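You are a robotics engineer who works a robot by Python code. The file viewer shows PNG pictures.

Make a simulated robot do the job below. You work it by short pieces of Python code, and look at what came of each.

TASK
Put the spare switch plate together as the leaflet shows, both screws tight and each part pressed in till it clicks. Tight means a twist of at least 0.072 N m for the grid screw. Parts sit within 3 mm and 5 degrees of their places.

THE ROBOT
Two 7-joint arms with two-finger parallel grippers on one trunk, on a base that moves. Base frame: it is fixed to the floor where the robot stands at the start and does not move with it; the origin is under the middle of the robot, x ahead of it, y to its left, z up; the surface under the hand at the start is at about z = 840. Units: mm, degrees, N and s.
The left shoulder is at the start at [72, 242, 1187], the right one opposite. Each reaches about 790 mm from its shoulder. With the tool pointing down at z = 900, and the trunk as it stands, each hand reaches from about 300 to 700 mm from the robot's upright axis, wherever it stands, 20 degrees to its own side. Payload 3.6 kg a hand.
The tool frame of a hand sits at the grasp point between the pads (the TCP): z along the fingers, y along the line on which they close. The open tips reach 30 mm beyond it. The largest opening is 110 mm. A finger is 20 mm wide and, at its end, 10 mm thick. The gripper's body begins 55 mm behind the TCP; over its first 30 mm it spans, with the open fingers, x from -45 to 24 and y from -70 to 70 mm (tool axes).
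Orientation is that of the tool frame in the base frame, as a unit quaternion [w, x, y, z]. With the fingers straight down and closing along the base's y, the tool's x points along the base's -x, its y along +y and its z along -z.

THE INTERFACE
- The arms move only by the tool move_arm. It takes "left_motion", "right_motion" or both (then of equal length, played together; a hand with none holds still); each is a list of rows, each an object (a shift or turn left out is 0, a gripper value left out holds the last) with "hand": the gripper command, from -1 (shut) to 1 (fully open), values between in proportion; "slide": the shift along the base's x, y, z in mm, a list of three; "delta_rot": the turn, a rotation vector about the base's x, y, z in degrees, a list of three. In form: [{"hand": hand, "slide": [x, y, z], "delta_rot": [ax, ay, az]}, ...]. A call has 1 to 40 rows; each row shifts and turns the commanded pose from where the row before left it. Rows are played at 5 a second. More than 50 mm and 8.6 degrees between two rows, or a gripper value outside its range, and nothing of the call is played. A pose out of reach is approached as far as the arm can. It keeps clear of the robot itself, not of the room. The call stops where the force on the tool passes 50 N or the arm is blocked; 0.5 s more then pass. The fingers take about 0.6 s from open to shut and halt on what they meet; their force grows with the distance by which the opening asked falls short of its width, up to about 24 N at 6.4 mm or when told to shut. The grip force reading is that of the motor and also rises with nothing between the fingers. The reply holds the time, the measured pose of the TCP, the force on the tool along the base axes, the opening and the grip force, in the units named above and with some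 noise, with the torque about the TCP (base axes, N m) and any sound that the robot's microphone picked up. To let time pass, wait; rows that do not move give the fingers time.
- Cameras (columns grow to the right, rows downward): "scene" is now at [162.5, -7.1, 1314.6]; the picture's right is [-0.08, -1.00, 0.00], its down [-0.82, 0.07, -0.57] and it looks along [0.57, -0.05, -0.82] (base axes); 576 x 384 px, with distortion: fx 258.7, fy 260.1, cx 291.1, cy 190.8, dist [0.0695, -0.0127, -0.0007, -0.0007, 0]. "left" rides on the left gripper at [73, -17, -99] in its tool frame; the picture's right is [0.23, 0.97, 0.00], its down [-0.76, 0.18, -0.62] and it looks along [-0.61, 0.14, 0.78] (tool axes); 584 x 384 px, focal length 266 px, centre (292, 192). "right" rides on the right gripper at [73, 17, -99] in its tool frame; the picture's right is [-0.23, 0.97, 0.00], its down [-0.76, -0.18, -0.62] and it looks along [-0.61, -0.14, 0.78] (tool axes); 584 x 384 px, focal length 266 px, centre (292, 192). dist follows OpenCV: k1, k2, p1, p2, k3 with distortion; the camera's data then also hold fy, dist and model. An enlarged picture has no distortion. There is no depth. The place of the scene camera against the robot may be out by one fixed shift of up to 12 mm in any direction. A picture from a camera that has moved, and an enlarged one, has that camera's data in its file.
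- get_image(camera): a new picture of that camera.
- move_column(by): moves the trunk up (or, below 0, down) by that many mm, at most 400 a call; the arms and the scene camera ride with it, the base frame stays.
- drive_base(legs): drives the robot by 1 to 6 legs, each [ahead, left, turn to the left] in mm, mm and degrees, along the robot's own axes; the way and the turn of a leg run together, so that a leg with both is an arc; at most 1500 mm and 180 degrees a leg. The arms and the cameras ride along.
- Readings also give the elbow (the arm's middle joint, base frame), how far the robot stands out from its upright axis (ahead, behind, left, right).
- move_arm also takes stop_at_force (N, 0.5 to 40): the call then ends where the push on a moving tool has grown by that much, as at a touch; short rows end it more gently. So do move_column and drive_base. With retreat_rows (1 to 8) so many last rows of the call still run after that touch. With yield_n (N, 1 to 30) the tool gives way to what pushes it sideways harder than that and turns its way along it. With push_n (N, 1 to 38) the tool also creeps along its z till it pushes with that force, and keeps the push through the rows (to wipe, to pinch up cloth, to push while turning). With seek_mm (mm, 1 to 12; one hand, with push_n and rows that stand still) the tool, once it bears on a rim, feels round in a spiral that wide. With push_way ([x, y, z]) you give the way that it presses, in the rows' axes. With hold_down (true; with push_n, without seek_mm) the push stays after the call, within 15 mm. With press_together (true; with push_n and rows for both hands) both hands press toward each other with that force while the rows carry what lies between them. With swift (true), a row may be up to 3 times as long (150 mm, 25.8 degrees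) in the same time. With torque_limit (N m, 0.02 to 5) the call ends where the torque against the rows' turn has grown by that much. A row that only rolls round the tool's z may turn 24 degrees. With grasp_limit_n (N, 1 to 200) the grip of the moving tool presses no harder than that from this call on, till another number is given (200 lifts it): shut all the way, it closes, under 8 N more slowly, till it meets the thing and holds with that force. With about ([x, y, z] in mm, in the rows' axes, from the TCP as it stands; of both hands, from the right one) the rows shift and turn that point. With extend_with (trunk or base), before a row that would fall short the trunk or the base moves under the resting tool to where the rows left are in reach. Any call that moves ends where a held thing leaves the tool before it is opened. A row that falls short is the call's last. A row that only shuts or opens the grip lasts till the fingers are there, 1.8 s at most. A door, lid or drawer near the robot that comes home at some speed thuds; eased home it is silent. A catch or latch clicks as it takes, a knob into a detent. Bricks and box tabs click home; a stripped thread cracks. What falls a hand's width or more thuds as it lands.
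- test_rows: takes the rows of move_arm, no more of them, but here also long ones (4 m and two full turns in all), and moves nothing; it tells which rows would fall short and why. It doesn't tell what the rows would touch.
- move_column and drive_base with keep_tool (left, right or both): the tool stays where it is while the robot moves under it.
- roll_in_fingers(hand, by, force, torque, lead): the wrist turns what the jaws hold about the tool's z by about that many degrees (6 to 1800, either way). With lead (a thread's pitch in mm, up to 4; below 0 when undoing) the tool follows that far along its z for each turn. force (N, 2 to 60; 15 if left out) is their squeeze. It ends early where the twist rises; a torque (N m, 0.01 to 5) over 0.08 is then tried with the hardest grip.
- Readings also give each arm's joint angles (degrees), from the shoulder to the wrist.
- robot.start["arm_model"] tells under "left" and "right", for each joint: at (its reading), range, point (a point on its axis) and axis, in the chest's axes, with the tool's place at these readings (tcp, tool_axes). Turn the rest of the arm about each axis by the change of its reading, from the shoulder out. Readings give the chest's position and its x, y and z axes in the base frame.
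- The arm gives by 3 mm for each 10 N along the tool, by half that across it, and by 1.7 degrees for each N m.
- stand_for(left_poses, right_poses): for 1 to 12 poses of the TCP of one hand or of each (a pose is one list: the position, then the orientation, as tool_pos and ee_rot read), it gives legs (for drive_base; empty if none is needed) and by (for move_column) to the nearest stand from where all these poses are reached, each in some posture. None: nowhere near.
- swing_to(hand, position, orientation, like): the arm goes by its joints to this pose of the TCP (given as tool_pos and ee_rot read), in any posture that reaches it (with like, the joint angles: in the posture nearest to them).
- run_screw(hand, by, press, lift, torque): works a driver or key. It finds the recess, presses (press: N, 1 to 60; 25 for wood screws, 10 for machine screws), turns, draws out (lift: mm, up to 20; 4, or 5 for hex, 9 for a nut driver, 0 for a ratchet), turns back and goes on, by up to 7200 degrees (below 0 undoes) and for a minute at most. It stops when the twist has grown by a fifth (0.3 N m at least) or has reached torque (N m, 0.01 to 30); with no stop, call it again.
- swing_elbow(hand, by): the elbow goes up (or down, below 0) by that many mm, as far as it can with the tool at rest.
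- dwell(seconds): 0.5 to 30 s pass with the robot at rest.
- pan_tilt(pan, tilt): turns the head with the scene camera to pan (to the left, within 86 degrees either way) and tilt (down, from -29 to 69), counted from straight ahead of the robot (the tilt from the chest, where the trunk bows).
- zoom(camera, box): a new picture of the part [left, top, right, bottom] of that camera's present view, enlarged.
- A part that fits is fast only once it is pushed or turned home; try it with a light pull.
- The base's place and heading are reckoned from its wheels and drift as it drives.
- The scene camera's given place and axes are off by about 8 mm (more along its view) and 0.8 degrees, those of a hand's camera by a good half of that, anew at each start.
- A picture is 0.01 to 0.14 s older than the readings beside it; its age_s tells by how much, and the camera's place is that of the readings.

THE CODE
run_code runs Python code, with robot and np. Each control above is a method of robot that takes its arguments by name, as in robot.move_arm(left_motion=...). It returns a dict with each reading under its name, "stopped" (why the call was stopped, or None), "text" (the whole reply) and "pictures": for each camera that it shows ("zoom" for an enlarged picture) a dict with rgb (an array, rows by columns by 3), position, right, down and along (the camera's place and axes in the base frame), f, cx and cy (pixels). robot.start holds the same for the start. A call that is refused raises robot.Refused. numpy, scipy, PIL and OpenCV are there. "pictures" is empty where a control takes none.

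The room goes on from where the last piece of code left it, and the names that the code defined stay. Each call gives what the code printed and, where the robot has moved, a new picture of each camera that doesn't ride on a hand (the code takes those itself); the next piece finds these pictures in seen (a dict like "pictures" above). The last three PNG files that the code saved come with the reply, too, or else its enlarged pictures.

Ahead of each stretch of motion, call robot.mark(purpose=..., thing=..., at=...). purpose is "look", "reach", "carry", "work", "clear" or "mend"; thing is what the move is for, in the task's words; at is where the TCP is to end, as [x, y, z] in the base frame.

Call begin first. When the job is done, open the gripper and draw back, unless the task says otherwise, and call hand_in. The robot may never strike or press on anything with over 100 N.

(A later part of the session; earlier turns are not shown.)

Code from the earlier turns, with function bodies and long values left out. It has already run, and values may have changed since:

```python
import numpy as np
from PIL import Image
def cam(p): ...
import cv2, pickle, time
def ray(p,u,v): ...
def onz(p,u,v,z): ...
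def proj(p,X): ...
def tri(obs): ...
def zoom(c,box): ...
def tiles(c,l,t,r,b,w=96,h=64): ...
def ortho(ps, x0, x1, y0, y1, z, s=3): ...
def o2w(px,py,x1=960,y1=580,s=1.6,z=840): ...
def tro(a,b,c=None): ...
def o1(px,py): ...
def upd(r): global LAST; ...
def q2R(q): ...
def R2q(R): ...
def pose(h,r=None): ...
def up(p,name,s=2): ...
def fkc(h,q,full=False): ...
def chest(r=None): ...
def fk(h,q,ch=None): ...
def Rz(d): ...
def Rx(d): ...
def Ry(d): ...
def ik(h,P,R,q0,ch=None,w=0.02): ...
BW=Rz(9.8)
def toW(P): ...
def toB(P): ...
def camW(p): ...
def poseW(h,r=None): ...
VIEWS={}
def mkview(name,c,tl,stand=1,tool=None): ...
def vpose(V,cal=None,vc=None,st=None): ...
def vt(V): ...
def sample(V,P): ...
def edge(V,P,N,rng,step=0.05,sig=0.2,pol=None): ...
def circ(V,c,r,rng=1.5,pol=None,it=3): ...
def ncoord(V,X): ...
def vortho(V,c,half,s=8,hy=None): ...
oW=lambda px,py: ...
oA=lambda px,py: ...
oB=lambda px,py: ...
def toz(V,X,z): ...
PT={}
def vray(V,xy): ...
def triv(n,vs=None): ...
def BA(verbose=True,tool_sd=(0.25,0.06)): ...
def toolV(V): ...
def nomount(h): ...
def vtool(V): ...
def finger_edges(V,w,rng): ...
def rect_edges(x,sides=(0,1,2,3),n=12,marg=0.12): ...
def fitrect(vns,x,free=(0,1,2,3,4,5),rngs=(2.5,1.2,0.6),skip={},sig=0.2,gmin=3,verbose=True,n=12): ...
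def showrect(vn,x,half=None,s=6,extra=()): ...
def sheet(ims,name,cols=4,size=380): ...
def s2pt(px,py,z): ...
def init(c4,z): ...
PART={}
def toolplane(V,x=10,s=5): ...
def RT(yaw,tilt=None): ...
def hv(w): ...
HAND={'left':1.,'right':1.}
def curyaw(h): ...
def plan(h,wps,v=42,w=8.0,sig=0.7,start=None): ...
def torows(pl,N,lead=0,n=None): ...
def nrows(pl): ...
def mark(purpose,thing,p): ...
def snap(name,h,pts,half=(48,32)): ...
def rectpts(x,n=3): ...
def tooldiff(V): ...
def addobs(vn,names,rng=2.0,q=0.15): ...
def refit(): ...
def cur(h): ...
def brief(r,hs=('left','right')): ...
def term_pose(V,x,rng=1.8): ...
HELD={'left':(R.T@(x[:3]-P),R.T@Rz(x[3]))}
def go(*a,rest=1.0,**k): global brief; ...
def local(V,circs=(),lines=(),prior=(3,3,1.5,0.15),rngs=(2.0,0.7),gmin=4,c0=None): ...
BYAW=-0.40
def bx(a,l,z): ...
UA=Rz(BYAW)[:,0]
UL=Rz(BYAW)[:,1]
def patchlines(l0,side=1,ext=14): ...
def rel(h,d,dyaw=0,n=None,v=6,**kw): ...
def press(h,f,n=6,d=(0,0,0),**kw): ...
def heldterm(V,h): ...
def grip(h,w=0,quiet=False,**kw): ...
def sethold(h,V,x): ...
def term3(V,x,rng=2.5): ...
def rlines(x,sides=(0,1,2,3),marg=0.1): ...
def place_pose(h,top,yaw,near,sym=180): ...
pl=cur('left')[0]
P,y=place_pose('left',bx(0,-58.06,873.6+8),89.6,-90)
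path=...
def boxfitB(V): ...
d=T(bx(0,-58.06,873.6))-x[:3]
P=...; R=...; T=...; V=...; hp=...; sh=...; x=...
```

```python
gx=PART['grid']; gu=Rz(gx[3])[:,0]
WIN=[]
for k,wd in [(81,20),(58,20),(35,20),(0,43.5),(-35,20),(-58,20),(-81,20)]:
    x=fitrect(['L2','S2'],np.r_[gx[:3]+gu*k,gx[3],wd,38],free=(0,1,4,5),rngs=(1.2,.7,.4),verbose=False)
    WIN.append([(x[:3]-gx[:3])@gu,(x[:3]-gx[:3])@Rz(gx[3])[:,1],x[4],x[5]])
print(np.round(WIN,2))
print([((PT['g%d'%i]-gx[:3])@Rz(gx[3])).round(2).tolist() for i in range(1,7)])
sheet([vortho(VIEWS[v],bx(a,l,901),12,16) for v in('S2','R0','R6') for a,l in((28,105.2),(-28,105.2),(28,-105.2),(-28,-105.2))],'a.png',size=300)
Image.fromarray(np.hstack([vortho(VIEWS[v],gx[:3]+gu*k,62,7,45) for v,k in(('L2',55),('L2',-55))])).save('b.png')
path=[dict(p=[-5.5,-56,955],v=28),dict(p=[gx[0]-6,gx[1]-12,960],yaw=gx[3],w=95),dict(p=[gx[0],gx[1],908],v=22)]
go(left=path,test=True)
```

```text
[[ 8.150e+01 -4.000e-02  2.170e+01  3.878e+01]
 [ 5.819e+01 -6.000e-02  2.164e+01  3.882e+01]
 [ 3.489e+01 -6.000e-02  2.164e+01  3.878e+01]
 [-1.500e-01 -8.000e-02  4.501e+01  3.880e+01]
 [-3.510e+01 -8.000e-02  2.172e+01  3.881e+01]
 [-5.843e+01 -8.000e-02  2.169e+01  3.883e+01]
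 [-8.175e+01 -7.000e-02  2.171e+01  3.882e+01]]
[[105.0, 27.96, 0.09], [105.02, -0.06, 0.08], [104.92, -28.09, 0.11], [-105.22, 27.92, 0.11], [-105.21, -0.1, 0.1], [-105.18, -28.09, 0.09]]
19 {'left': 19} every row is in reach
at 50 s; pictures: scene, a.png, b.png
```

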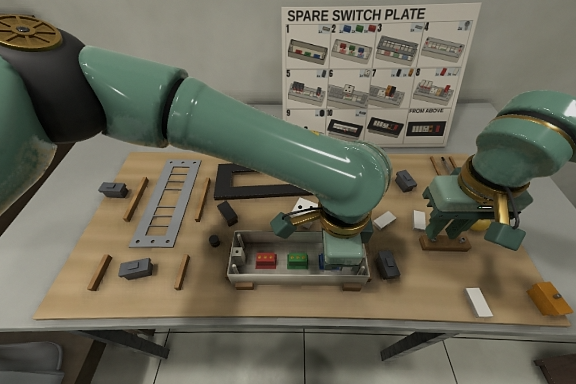

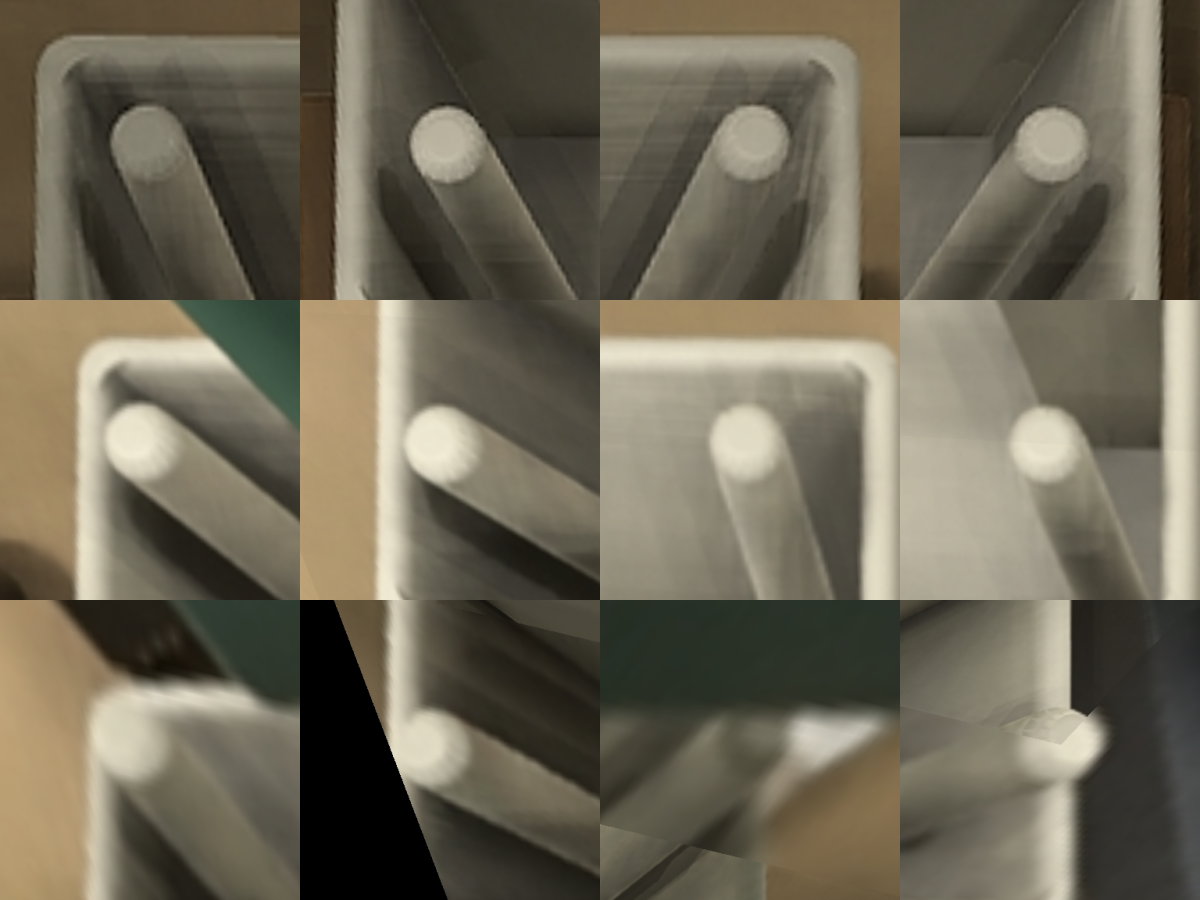

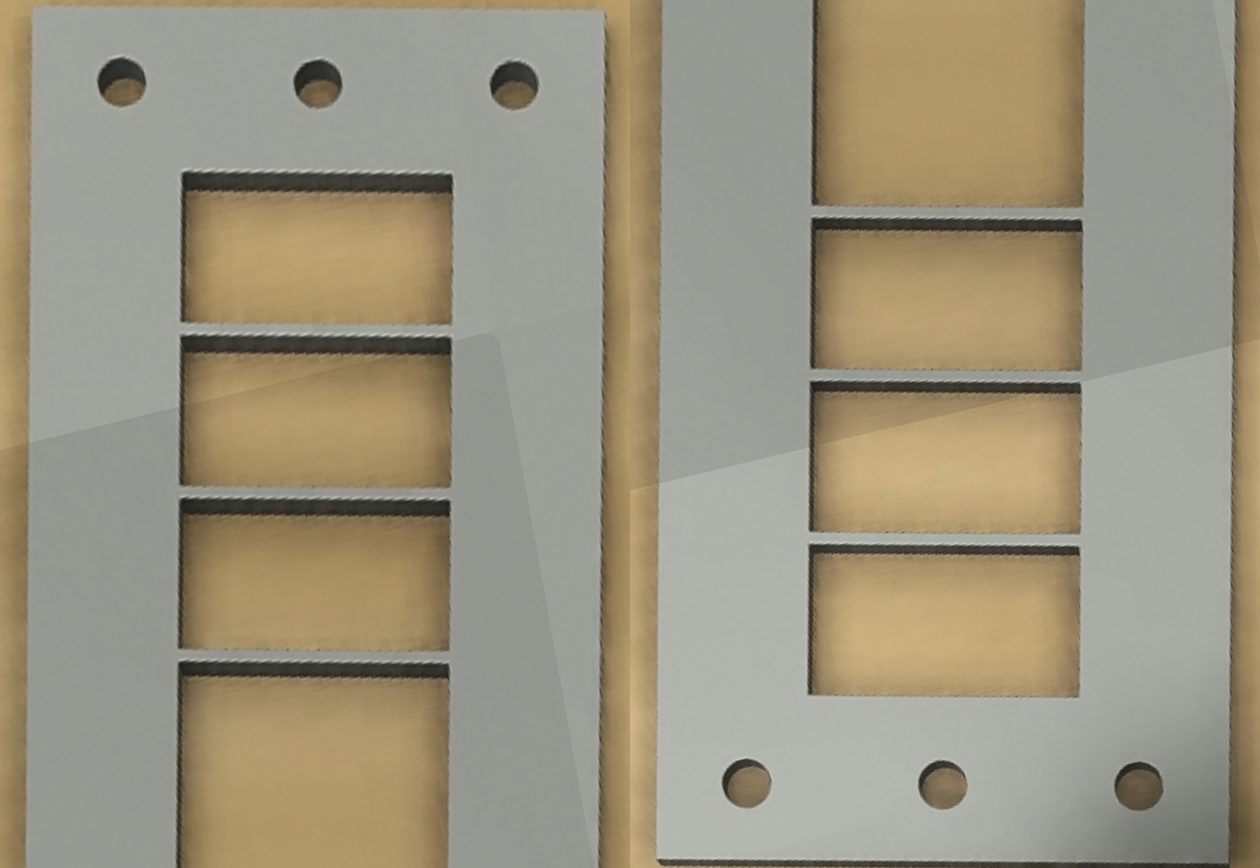

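```python
PART['grid'][:3]-=gu*0.1; gx=PART['grid']
WPOS=[81.6,58.3,35.0,0,-35.0,-58.3,-81.6]
def gridlines(x,idx,ends=(1,-1),sides=True):
    u=Rz(x[3])[:,0]; v=Rz(x[3])[:,1]; c=np.array(x[:3]); out=[]
    for i in idx:
        hw=22.5 if i==3 else 10.85; m=c+u*WPOS[i]
        for s in ends: out.append((m+u*hw*s-v*15,m+u*hw*s+v*15,u*s))
        if sides:
            for s in(1,-1): out.append((m+v*19.4*s-u*(hw-3),m+v*19.4*s+u*(hw-3),v*s))
    return out
mark('clear','blue terminal',[-5.5,-56,955])
grip('left',28,quiet=True)
mark('reach','grid',[gx[0],gx[1],880.3])
go(left=path)
V=snap('L15','left',[gx[:3]+gu*k+Rz(gx[3])[:,1]*j for k in(-70,-45,-20,5,30,55) for j in(-20,20)])
up(V['full'],'a.png')
T,sh=local(V,[],gridlines(gx,[2,3,4,5]),c0=gx[:3]*[1,1,0],prior=(3,3,3,.5),rngs=(1.5,.6,.4))
Image.fromarray(vortho(V,T(gx[:3]),80,5,70)).save('b.png')
```

```text
t=51.9 stopped=None
 left P=[ -4.45 -56.41 899.43] d=[-0.9 -1.2 -0.6] yaw=-90.50 lean=[-0.46  0.11] w=28.0 grip=0.1 F=[ 0.2  0.1 -1. ] T=[-0.02  0.02 -0.02] q=[100, 0, -110, 99, 113, -83, 32]
  left_mean force: [0.07, -0.07, 0.15] | right_mean force: [0.21, -0.09, 0.21] | left joints allow a turn about the tool's z of: [220.0, -170.0]
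t=56.3 stopped=None
 left P=[140.83 279.65 901.24] d=[ 0.9 -0.6  0.8] yaw=-0.28 lean=[-0.02 -0.1 ] w=94.6 grip=0.0 F=[ 0.3 -0.4  0.6] T=[ 0.03 -0.01 -0.02] q=[108, 44, -122, 93, 118, -76, 66]
  left joints allow a turn about the tool's z of: [250.0, -110.0]
  local shift [-0.47 -0.49 -0.81  0.06] {'l0': -0.1, 'l1': -0.1, 'l2': -0.03, 'l3': 0.0, 'l4': -0.05, 'l5': -0.1, 'l6': -0.0, 'l7': -0.05, 'l8': -0.02, 'l9': -0.05, 'l10': 0.05, 'l11': 0.0, 'l12': -0.05, 'l13': 0.05, 'l14': 0.05, 'l15': 0.1}
at 56 s; pictures: scene, a.png, b.png
```

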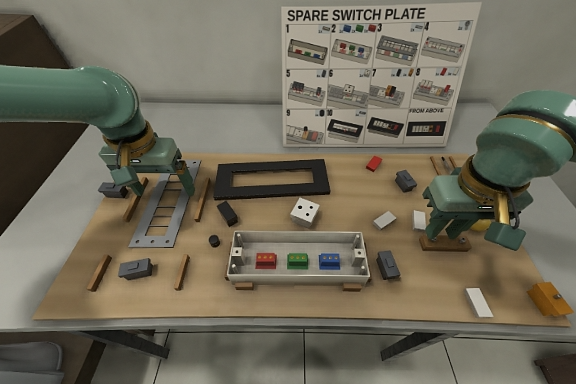

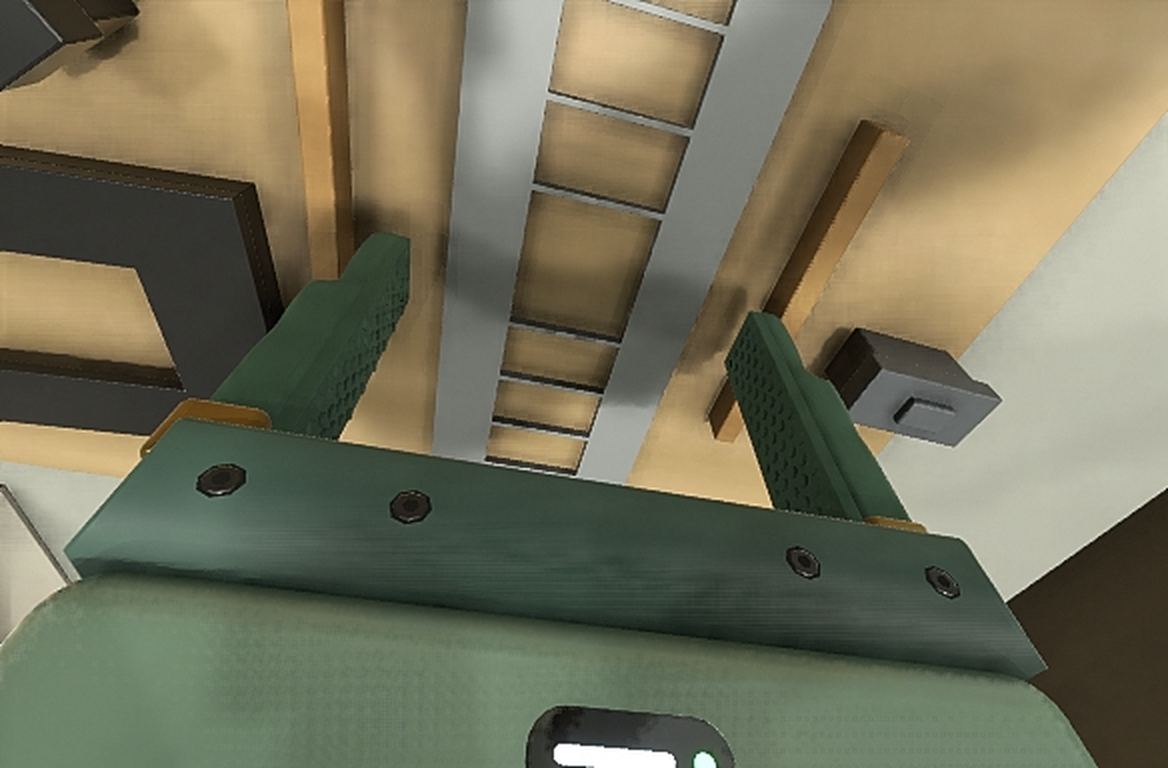

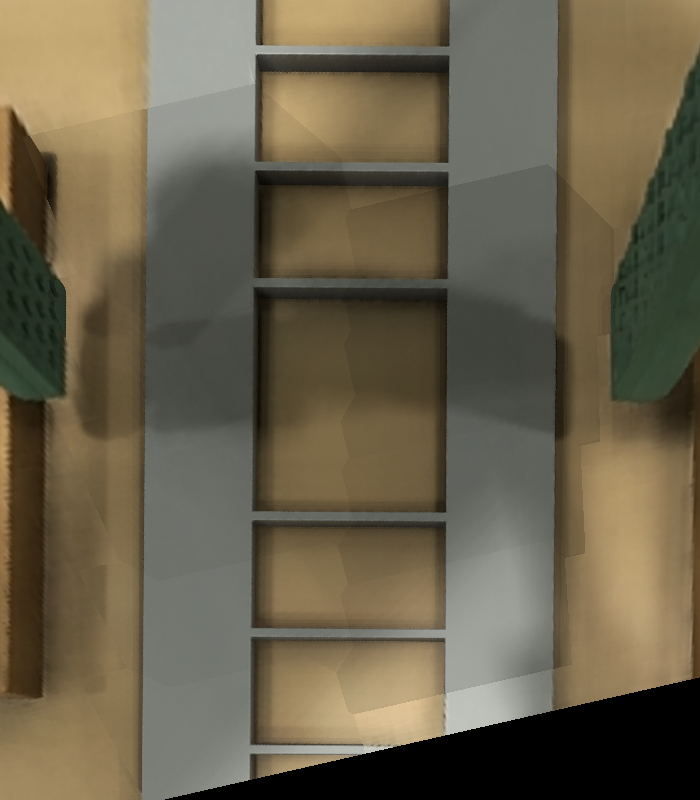

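```python
pg=T(gx[:3])
go(left=[dict(p=pg+[0,0,26.6],yaw=gx[3]+sh[3],v=10)])
def gridpose(name,h,x,idx=(2,3,4,5)):
    u=Rz(x[3])[:,0]; v=Rz(x[3])[:,1]
    V=snap(name,h,[x[:3]+u*k+v*j for k in(-66,-45,-22,0,24,46) for j in(-17,17)])
    T,sh=local(V,[],gridlines(x,idx),c0=x[:3]*[1,1,0],prior=(3,3,3,.5),rngs=(1.5,.6,.4))
    return V,np.r_[T(x[:3]),x[3]+sh[3],x[4:]]
V,x=gridpose('L16','left',np.r_[pg,gx[3:]]); P,R=vtool(V); q=R.T@(x[:3]-P); print('in tool',q.round(2))
if 25.5<q[2]<27.3:
    grip('left',0)
    V,x=gridpose('L17','left',x); sethold('left',V,x)
up(V['full'],'a.png')
```

```text
t=57.5 stopped=None
 left P=[140.61 278.8  882.78] d=[ 0.3  0.3 -0.7] yaw=-0.20 lean=[ 0.23 -0.07] w=94.6 grip=0.1 F=[1.6 0.2 3.9] T=[ 0.08 -0.02  0.01] q=[105, 44, -122, 91, 115, -73, 65]
  left joints allow a turn about the tool's z of: [240.0, -110.0]
  local shift [0.36 0.   2.25 0.18] {'l0': -0.0, 'l1': -0.15, 'l2': -0.02, 'l3': -0.0, 'l4': -0.05, 'l5': -0.05, 'l6': -0.05, 'l7': -0.1, 'l8': -0.08, 'l9': -0.05, 'l10': -0.01, 'l11': 0.01, 'l12': -0.05, 'l13': 0.0, 'l14': -0.01, 'l15': 0.01}
in tool [-0.22  0.52 27.72]
at 58 s; pictures: scene, a.png
```

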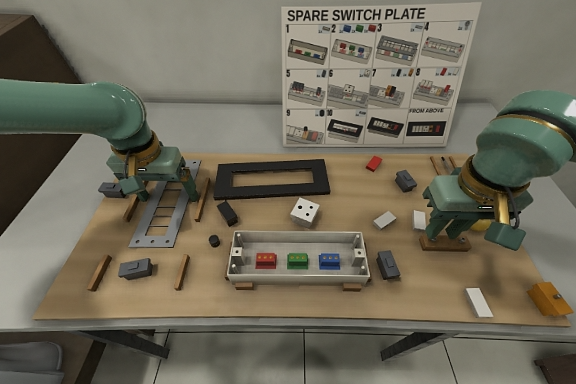

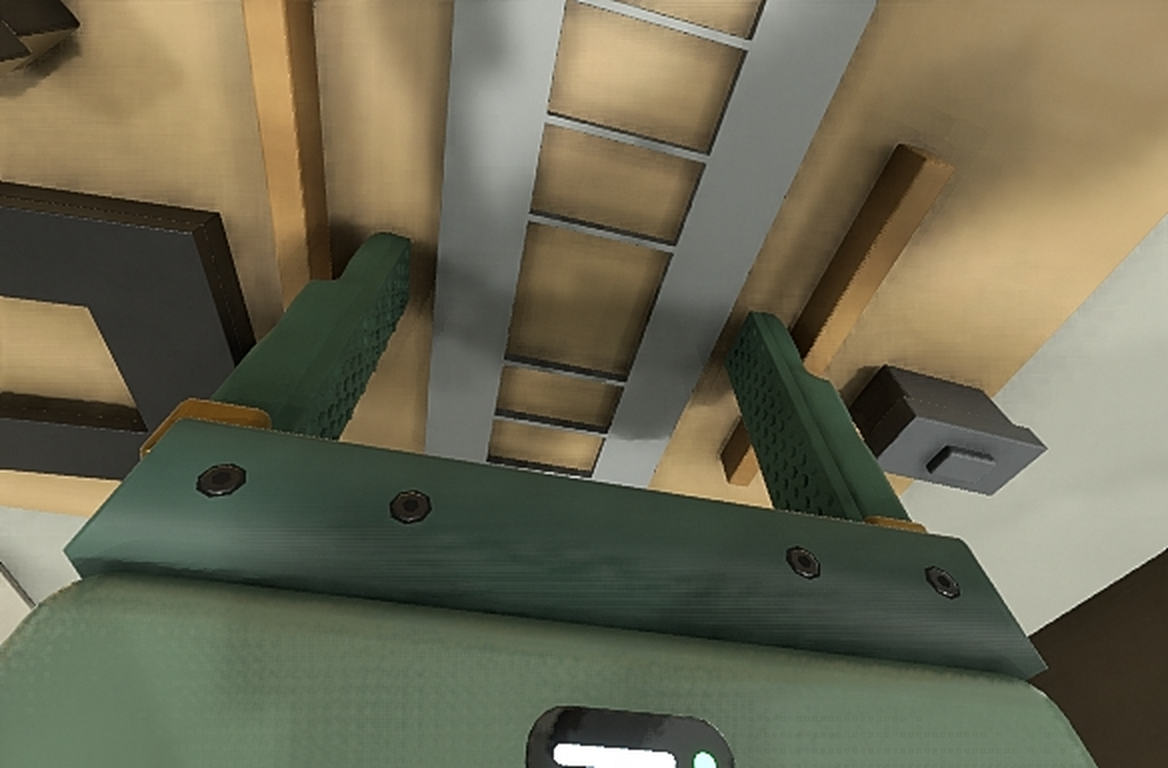

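```python
TIP={'left':31.7,'right':31.0}
r=upd(robot.move_arm(left_motion=[{'slide':[0,0,1.2]},{'hand':-1}])); HAND['left']=-1; time.sleep(0.8); brief(r,['left'])
V,x=gridpose('L17','left',x); sethold('left',V,x)
up(V['full'],'a.png',1)
```

```text
t=58.6 stopped=None
 left P=[140.56 279.41 881.21] d=[ 0.3 -1.5  1.5] yaw=-0.22 lean=[0.31 0.03] w=81.1 grip=23.9 F=[0.6 0.  2.8] T=[0.07 0.04 0.11] q=[106, 44, -122, 92, 115, -73, 65]
  left joints allow a turn about the tool's z of: [240.0, -110.0]
  local shift [ 0.16  0.19 -1.85 -0.01] {'l0': -0.03, 'l1': -0.14, 'l2': -0.0, 'l3': -0.0, 'l4': -0.06, 'l5': -0.05, 'l6': -0.03, 'l7': -0.05, 'l8': -0.05, 'l9': -0.03, 'l10': -0.0, 'l11': -0.0, 'l12': -0.05, 'l13': 0.04, 'l14': -0.0, 'l15': 0.05}
left in tool [-0.39  0.05 27.99] turn -179.96
at 59 s; pictures: scene, a.png
```

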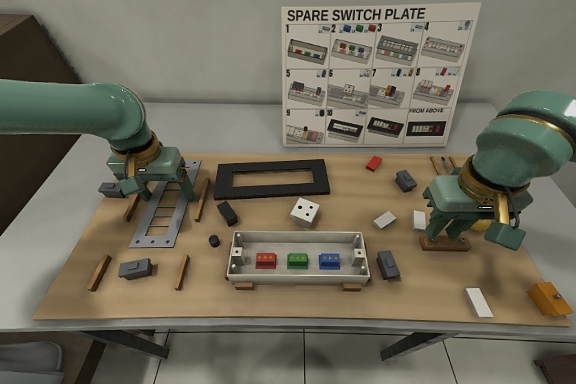

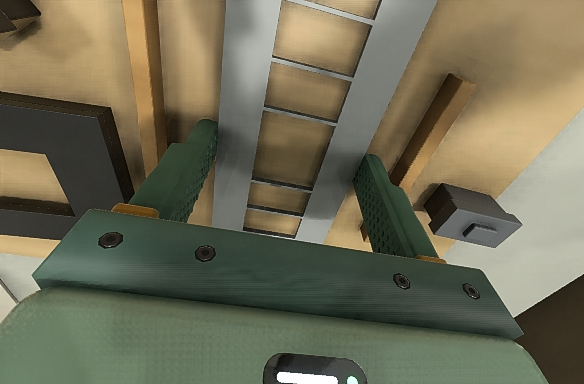

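```python
pl=cur('left')[0]; P,y=place_pose('left',bx(0,0,898.6+13),BYAW+90,-90); print(P,y)
mark('carry','grid',P-[0,0,13])
go(left=[dict(p=[pl[0],pl[1],895],v=10),dict(p=[pl[0],pl[1],945],v=22),dict(p=[P[0]+4,P[1]+8,962],yaw=y),dict(p=P,v=12)])
P,R=cur('left'); hp=P+R@HELD['left'][0]
V,x=gridpose('L18','left',np.r_[hp,BYAW-90,gx[4:]]); sethold('left',V,x); print(x.round(2))
up(V['full'],'a.png')
VS=snap('S3','scene',[bx(a,l,905) for l in(105,-105,0) for a in(20,-20)])
Image.fromarray(vortho(VS,hp,70,5,140)).save('b.png')
VR=snap('R8','right',[bx(a,-105,905) for a in(28,0,-28)]+[PT['s1'],PT['s2']])
up(VR['full'],'c.png')
```

```text
[ -5.98783035   2.32764012 939.59303315] -90.35620660850734
t=62.9 stopped=None
 left P=[ -6.5    2.42 940.25] d=[ 0.9 -1.   0.5] yaw=-90.69 lean=[-0.23 -0.01] w=81.1 grip=23.5 F=[ 0.2 -0.5 -0.6] T=[-0.01  0.03 -0.02] q=[107, 11, -109, 111, 116, -84, 32]
  left joints allow a turn about the tool's z of: [220.0, -190.0]
  local shift [ 0.   -0.2  -0.32 -0.44] {'l0': -0.1, 'l1': -0.03, 'l2': 0.06, 'l3': 0.14, 'l4': -0.05, 'l5': -0.11, 'l6': 0.01, 'l7': 0.04, 'l8': 0.13, 'l9': -0.11, 'l10': 0.03, 'l11': -0.14, 'l12': -0.12, 'l13': 0.09, 'l14': 0.06, 'l15': 0.09}
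left in tool [-0.59  0.05 28.31] turn -179.85
[ -6.57   1.83 911.94 -90.84 232.28  81.94]
at 63 s; pictures: scene, a.png, b.png, c.png
```

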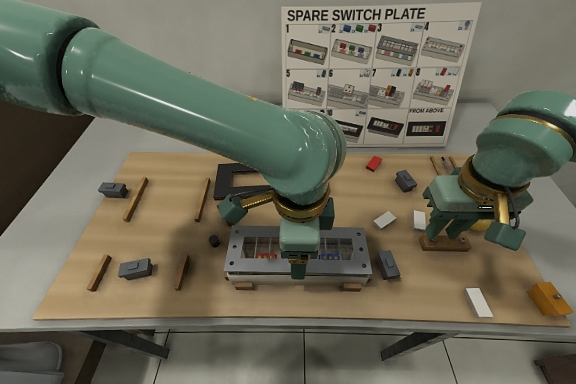

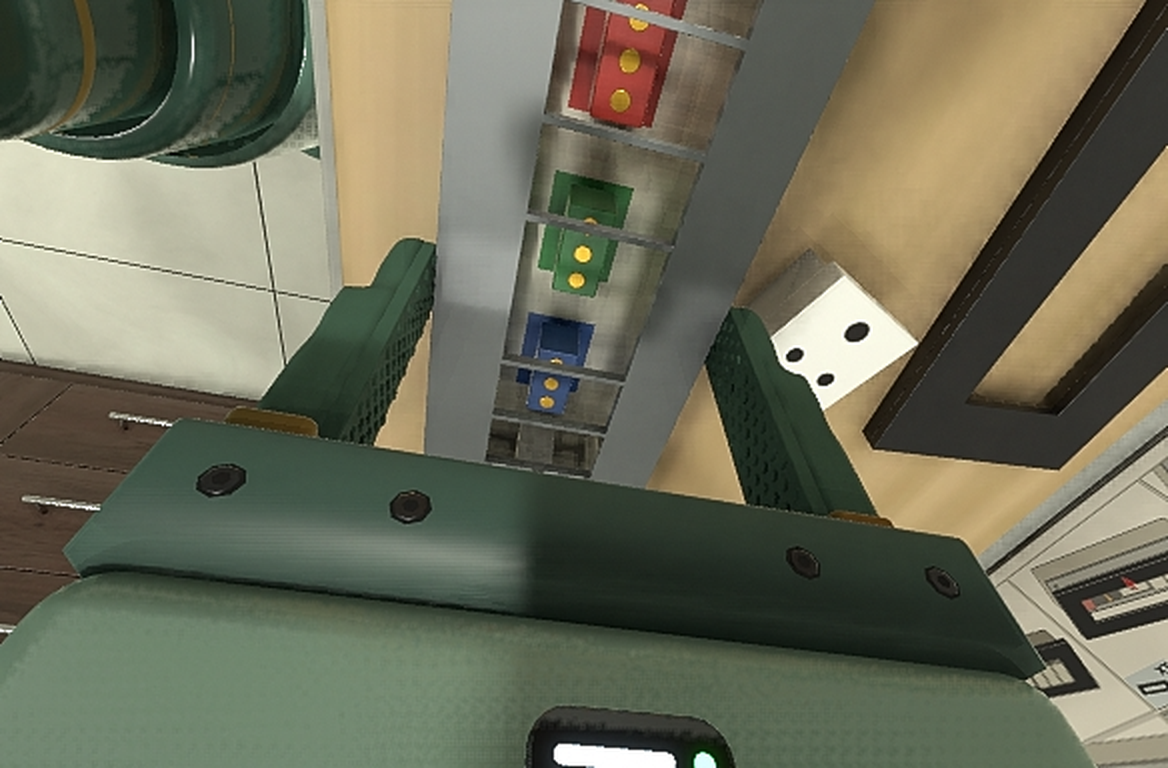

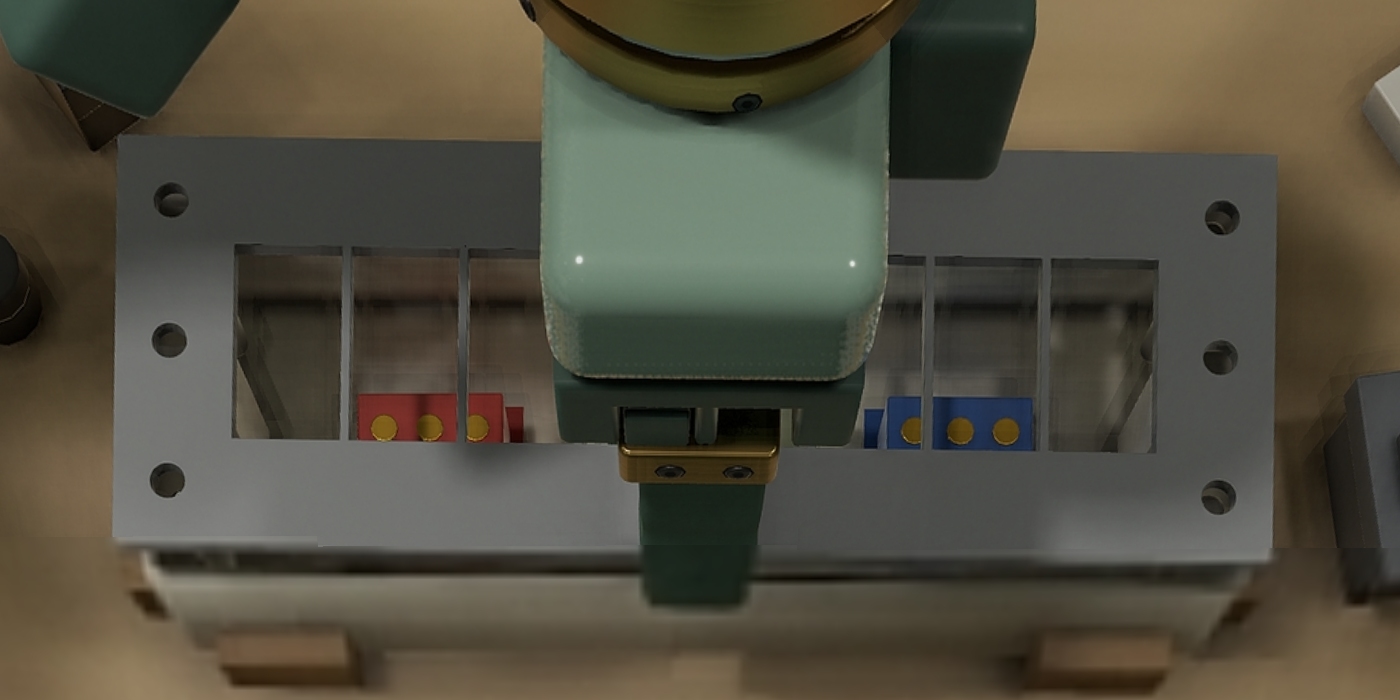

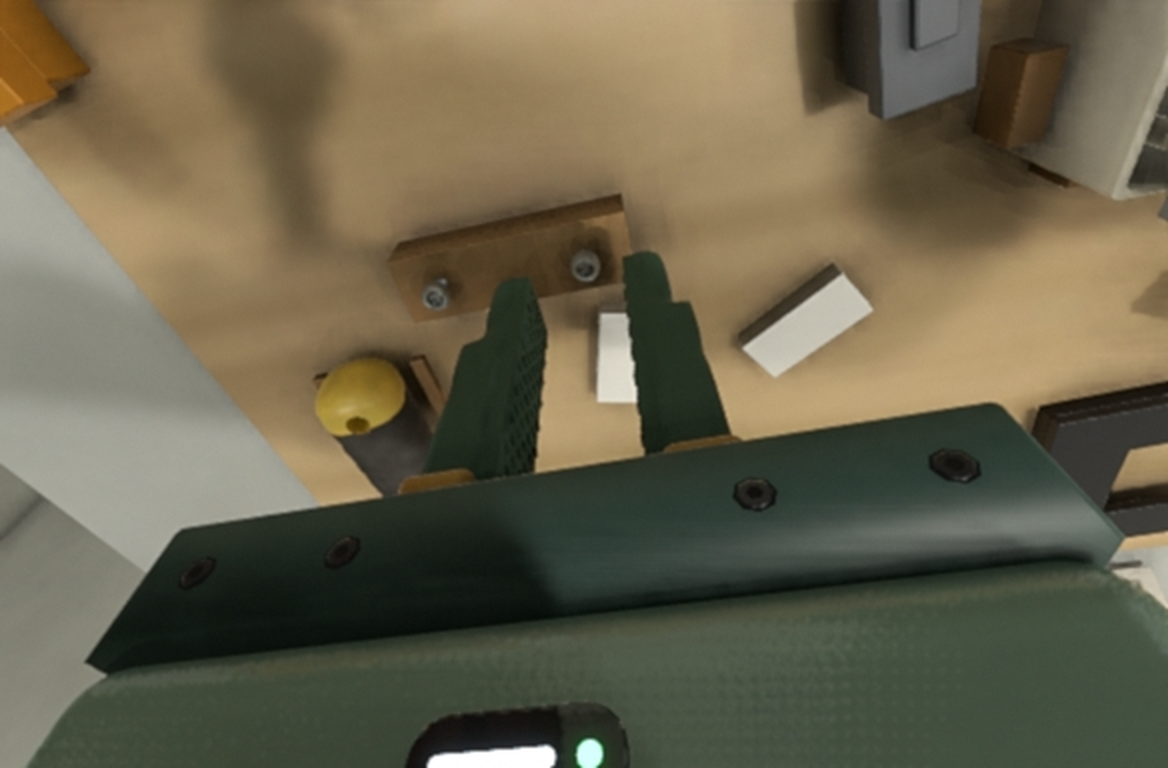

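```python
DOTS=[(bx(0,c+k,874.35),2.9) for c in(58.06,0,-58.06) for k in(10,0,-10)]
def gridcheck(n):
    P,R=cur('left'); hp=P+R@HELD['left'][0]
    V,x=gridpose('L%d'%n,'left',np.r_[hp,BYAW-90,gx[4:]])
    V=snap('L%db'%n,'left',[d[0] for d in DOTS]+[PT['k1'],PT['k2']])
    T,sh=local(V,DOTS,[],prior=(3,3,2,.5)); d=T(bx(0,0,898.6))-x[:3]; dy=BYAW-90+sh[3]-x[3]; print('hand cam',d.round(2),round(dy,2))
    VS=snap('S%d'%n,'scene',[bx(a,l,905) for l in(105,-105) for a in(20,-20)]+[DOTS[1][0],DOTS[7][0],bx(-45,90,865),bx(-45,-90,865)])
    Ts,shs=local(VS,DOTS,[],prior=(3,3,.2,.5))
    hs=[bx(a,l,hp[2]) for l in(105.1,-105.1) for a in(28,0,-28)]
    Tg,shg=local(VS,[(h,3.5) for h in hs],[],prior=(3,3,3,.5)); d2=Ts(bx(0,0,898.6))-Tg(bx(0,0,hp[2])); print('head cam',d2.round(2),round(shs[3]-shg[3],2))
    return d,dy,d2,shs[3]-shg[3]
d,dy,d2,dy2=gridcheck(19)
```

```text
local shift [ 0.01  0.02  0.01 -0.45] {'l0': -0.09, 'l1': 0.01, 'l2': 0.06, 'l3': 0.14, 'l4': -0.03, 'l5': -0.12, 'l6': 0.04, 'l7': 0.04, 'l8': 0.14, 'l9': -0.12, 'l10': 0.04, 'l11': -0.09, 'l12': -0.1, 'l13': 0.08, 'l14': 0.07, 'l15': 0.08}
  local shift [-0.15 -0.47  0.46  0.01] {'c1a': -0.02, 'c1l': 0.05, 'c2a': 0.02, 'c2l': -0.05, 'c4a': -0.01, 'c4l': -0.01, 'c5a': 0.01, 'c5l': 0.0, 'c7a': 0.01, 'c7l': 0.05, 'c8a': -0.01, 'c8l': -0.03}
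hand cam [  0.47  -0.37 -12.89] 0.45
  local shift [0.12 0.32 0.18 0.11] {'c0a': -0.0, 'c0l': 0.03, 'c7a': 0.03, 'c7l': -0.02, 'c8a': -0.03, 'c8l': -0.02}
  local shift [-0.48  1.1   0.45 -0.54] {'c0a': 0.05, 'c0l': 0.07, 'c1a': 0.01, 'c1l': -0.0, 'c2a': -0.02, 'c2l': -0.06, 'c3a': -0.08, 'c3l': 0.1, 'c4a': -0.01, 'c4l': -0.02, 'c5a': 0.04, 'c5l': -0.09}
head cam [  0.61  -0.78 -13.61] 0.64
at 63 s; pictures: 479_zoom.png, 480_zoom.png, 481_zoom.png
```

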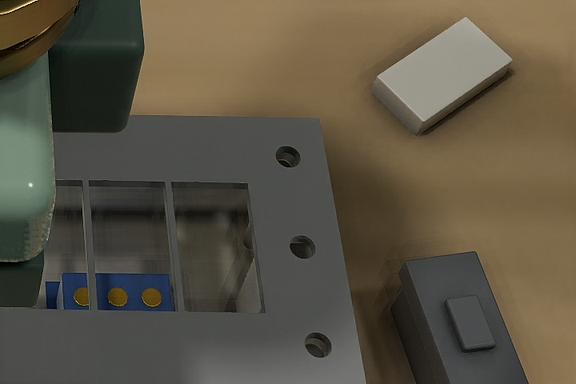

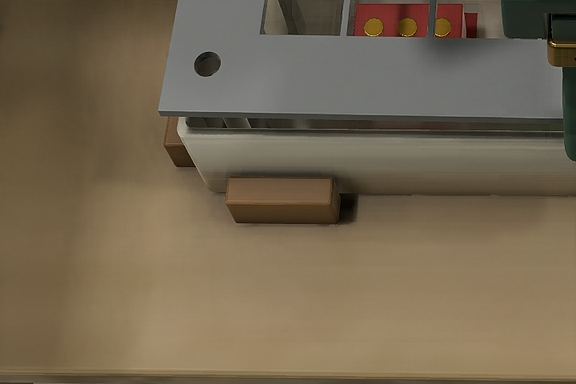

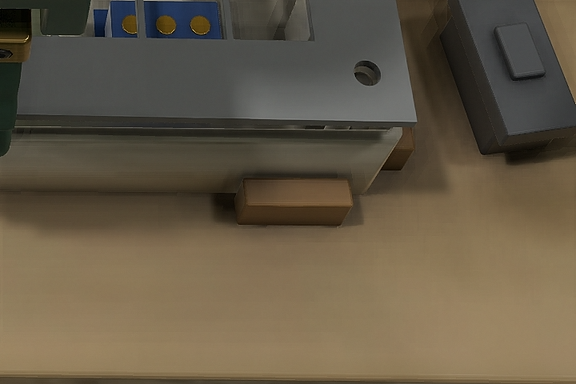

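```python
rel('left',[0.55,-0.55,-3.0],dyaw=0.55)
d,dy,d2,dy2=gridcheck(20)
dm=(d+d2)/2; dym=(dy+dy2)/2
if np.abs(dm[:2]).max()<0.8 and abs(dym)<0.4:
    mark('work','grid',cur('left')[0]+dm)
    rows=[{'slide':(BW.T@np.array([dm[0],dm[1],0])).tolist(),'delta_rot':[0,0,float(dym)]}]+[{}]*7
    r=upd(robot.move_arm(left_motion=rows,push_n=7)); brief(r,['left'])
    d,dy,d2,dy2=gridcheck(21)
    Image.fromarray(vortho(VIEWS['S21'],bx(0,0,898.6),60,5,135)).save('b.png')
```

```text
t=63.4 stopped=None
 left P=[ -6.17   3.53 937.97] d=[ 1.6 -1.6 -0.3] yaw=-90.12 lean=[-0.21  0.06] w=81.1 grip=23.9 F=[-0.1 -0.4 -1.6] T=[-0.05  0.05  0.  ] q=[106, 11, -109, 111, 116, -84, 32]
  left joints allow a turn about the tool's z of: [220.0, -190.0]
  local shift [ 0.05 -0.02 -0.04  0.13] {'l0': -0.12, 'l1': 0.0, 'l2': 0.01, 'l3': 0.05, 'l4': -0.06, 'l5': -0.13, 'l6': -0.01, 'l7': 0.08, 'l8': 0.13, 'l9': -0.12, 'l10': 0.06, 'l11': -0.09, 'l12': -0.06, 'l13': 0.14, 'l14': 0.05, 'l15': 0.11}
  local shift [-0.07  0.85  0.74  0.08] {'c1a': -0.04, 'c1l': 0.02, 'c2a': 0.04, 'c2l': -0.03, 'c4a': -0.02, 'c4l': -0.02, 'c5a': 0.02, 'c5l': 0.03, 'c7a': 0.02, 'c7l': 0.04, 'c8a': -0.03, 'c8l': -0.04}
hand cam [  0.16  -0.16 -10.27] -0.05
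  local shift [0.14 0.39 0.23 0.09] {'c0a': -0.06, 'c0l': -0.02, 'c1a': 0.06, 'c1l': 0.06, 'c7a': 0.04, 'c7l': -0.02, 'c8a': -0.04, 'c8l': -0.02}
  local shift [ 0.08  0.92 -0.22 -0.03] {'c0a': 0.05, 'c0l': 0.04, 'c1a': 0.02, 'c1l': 0.02, 'c2a': -0.04, 'c2l': -0.06, 'c3a': -0.09, 'c3l': 0.1, 'c4a': 0.0, 'c4l': -0.01, 'c5a': 0.04, 'c5l': -0.08}
head cam [  0.06  -0.53 -10.61] 0.12
t=65.2 stopped=None
 left P=[ -6.21   2.14 927.13] d=[ 0.9 -1.3  0.1] yaw=-90.19 lean=[-0.04 -0.19] w=81.1 grip=23.9 F=[ 2.  -0.9  6. ] T=[-0.15 -0.03 -0.07] q=[105, 11, -110, 111, 114, -83, 32]
  left_mean force: [0.26, -0.24, 2.03] | right_mean force: [0.12, -0.02, -0.23] | left joints allow a turn about the tool's z of: [220.0, -190.0]
  local shift [0.06 0.06 0.18 0.13] {'l0': -0.04, 'l1': -0.05, 'l2': 0.01, 'l3': -0.0, 'l4': -0.05, 'l5': -0.04, 'l6': -0.04, 'l7': 0.03, 'l8': 0.17, 'l9': 0.01, 'l10': 0.0, 'l11': -0.1, 'l12': -0.08, 'l13': 0.11, 'l14': -0.05, 'l15': 0.01}
  local shift [-0.41  0.13  0.69  0.03] {'c1a': -0.03, 'c1l': 0.02, 'c2a': 0.04, 'c2l': -0.03, 'c4a': -0.02, 'c4l': 0.0, 'c5a': -0.01, 'c5l': -0.0, 'c6a': 0.02, 'c6l': 0.07, 'c7a': -0.01, 'c7l': -0.06}
hand cam [-0.23  0.54  0.29] -0.1
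  local shift [0.12 0.32 0.19 0.07] {'c0a': -0.09, 'c0l': 0.02, 'c1a': 0.02, 'c1l': 0.03, 'c2a': 0.09, 'c2l': -0.02, 'c7a': 0.03, 'c7l': -0.03, 'c8a': -0.04, 'c8l': -0.01}
  local shift [ 0.21 -0.02  0.06  0.12] {'c1a': -0.0, 'c1l': -0.0, 'c4a': 0.0, 'c4l': 0.0}
head cam [-0.08  0.34 -0.09] -0.05
at 65 s; pictures: scene, b.png
```

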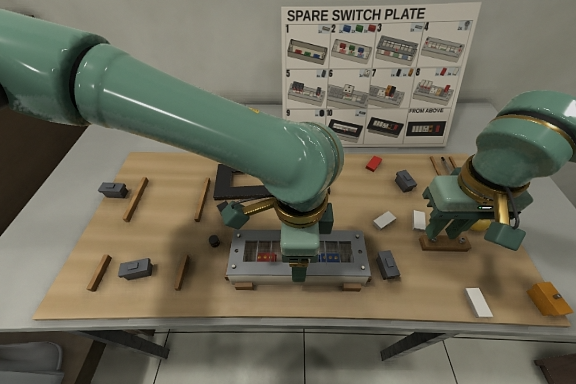

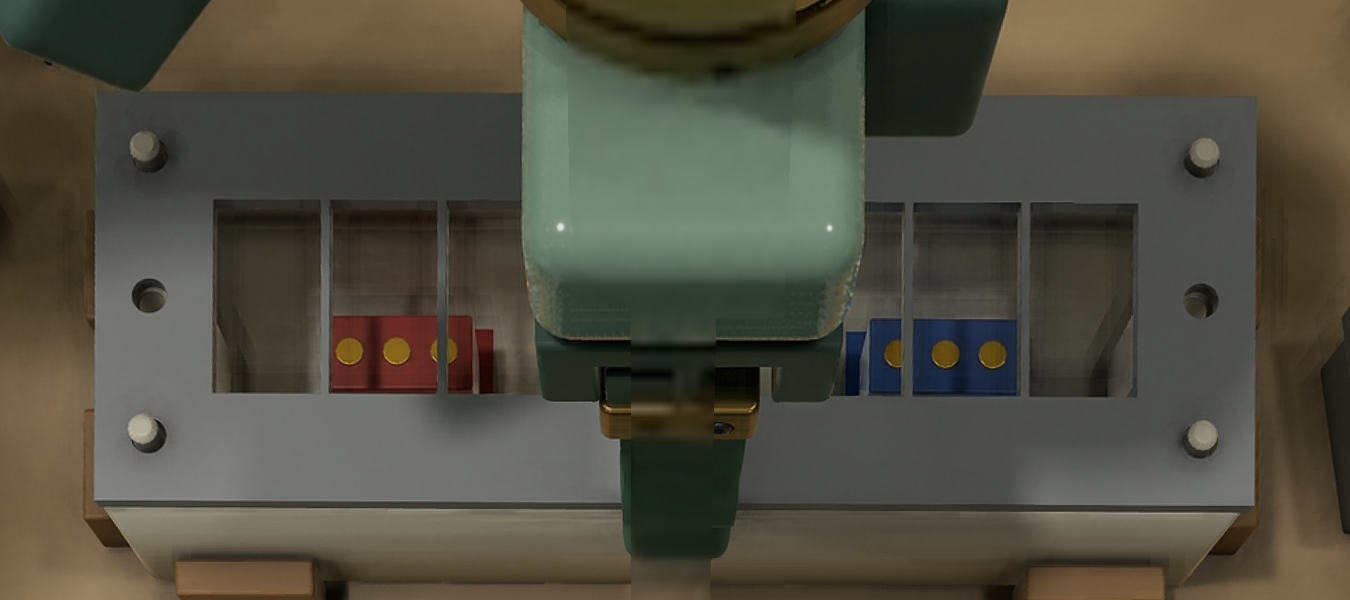

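```python
VR=snap('R8','right',[PT['s1'],PT['s2'],[70,-352,875],[100,-352,875],[82,-244,859],[82,-175,859]]+rectpts(PART['block']))
def vplane(V,o,ex,ey,hx,hy,s=8,grid=5):
    xs=np.arange(-hx,hx,1/s)+.5/s; ys=np.arange(hy,-hy,-1/s)-.5/s; Y,X=np.meshgrid(ys,xs,indexing='ij')
    im=np.nan_to_num(sample(V,np.array(o,float)+X[...,None]*np.array(ex,float)+Y[...,None]*np.array(ey,float))).astype(np.uint8).copy()
    if grid:
        for x in np.arange(-(hx//grid)*grid,hx,grid):
            for y in np.arange(-(hy//grid)*grid,hy,grid): cv2.drawMarker(im,(int((x+hx)*s),int((hy-y)*s)),(255,0,255) if x==0 or y==0 else (0,255,255),cv2.MARKER_CROSS,5,1)
    return im
print(PT['s1'],PT['s2'])
ims=[]
for vn in('R8','S2','R2','R3'):
    for k in('s1','s2'): ims.append(vortho(VIEWS[vn],np.r_[PT[k][:2],875],12,16))
sheet(ims,'a.png',size=380)
ims=[]
for vn in('S0','S2','R0','L0'):
    V=VIEWS[vn]; d=PT['s1']-vpose(V)[0]; d[2]=0; d/=np.linalg.norm(d)
    ims.append(vplane(V,np.r_[PT['s1'][:2],870],[d[1],-d[0],0],[0,0,1],15,15,12))
sheet(ims,'b.png',size=360)
Image.fromarray(np.vstack([np.rot90(vortho(VIEWS[v],[170,-352,864],115,6,35),-1) for v in('R2','R0','S2')])).save('c.png')
```

```text
[  32.46158834 -248.61644528  873.81421982] [  32.16555725 -299.28727485  873.63069249]
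at 65 s; pictures: a.png, b.png, c.png
```

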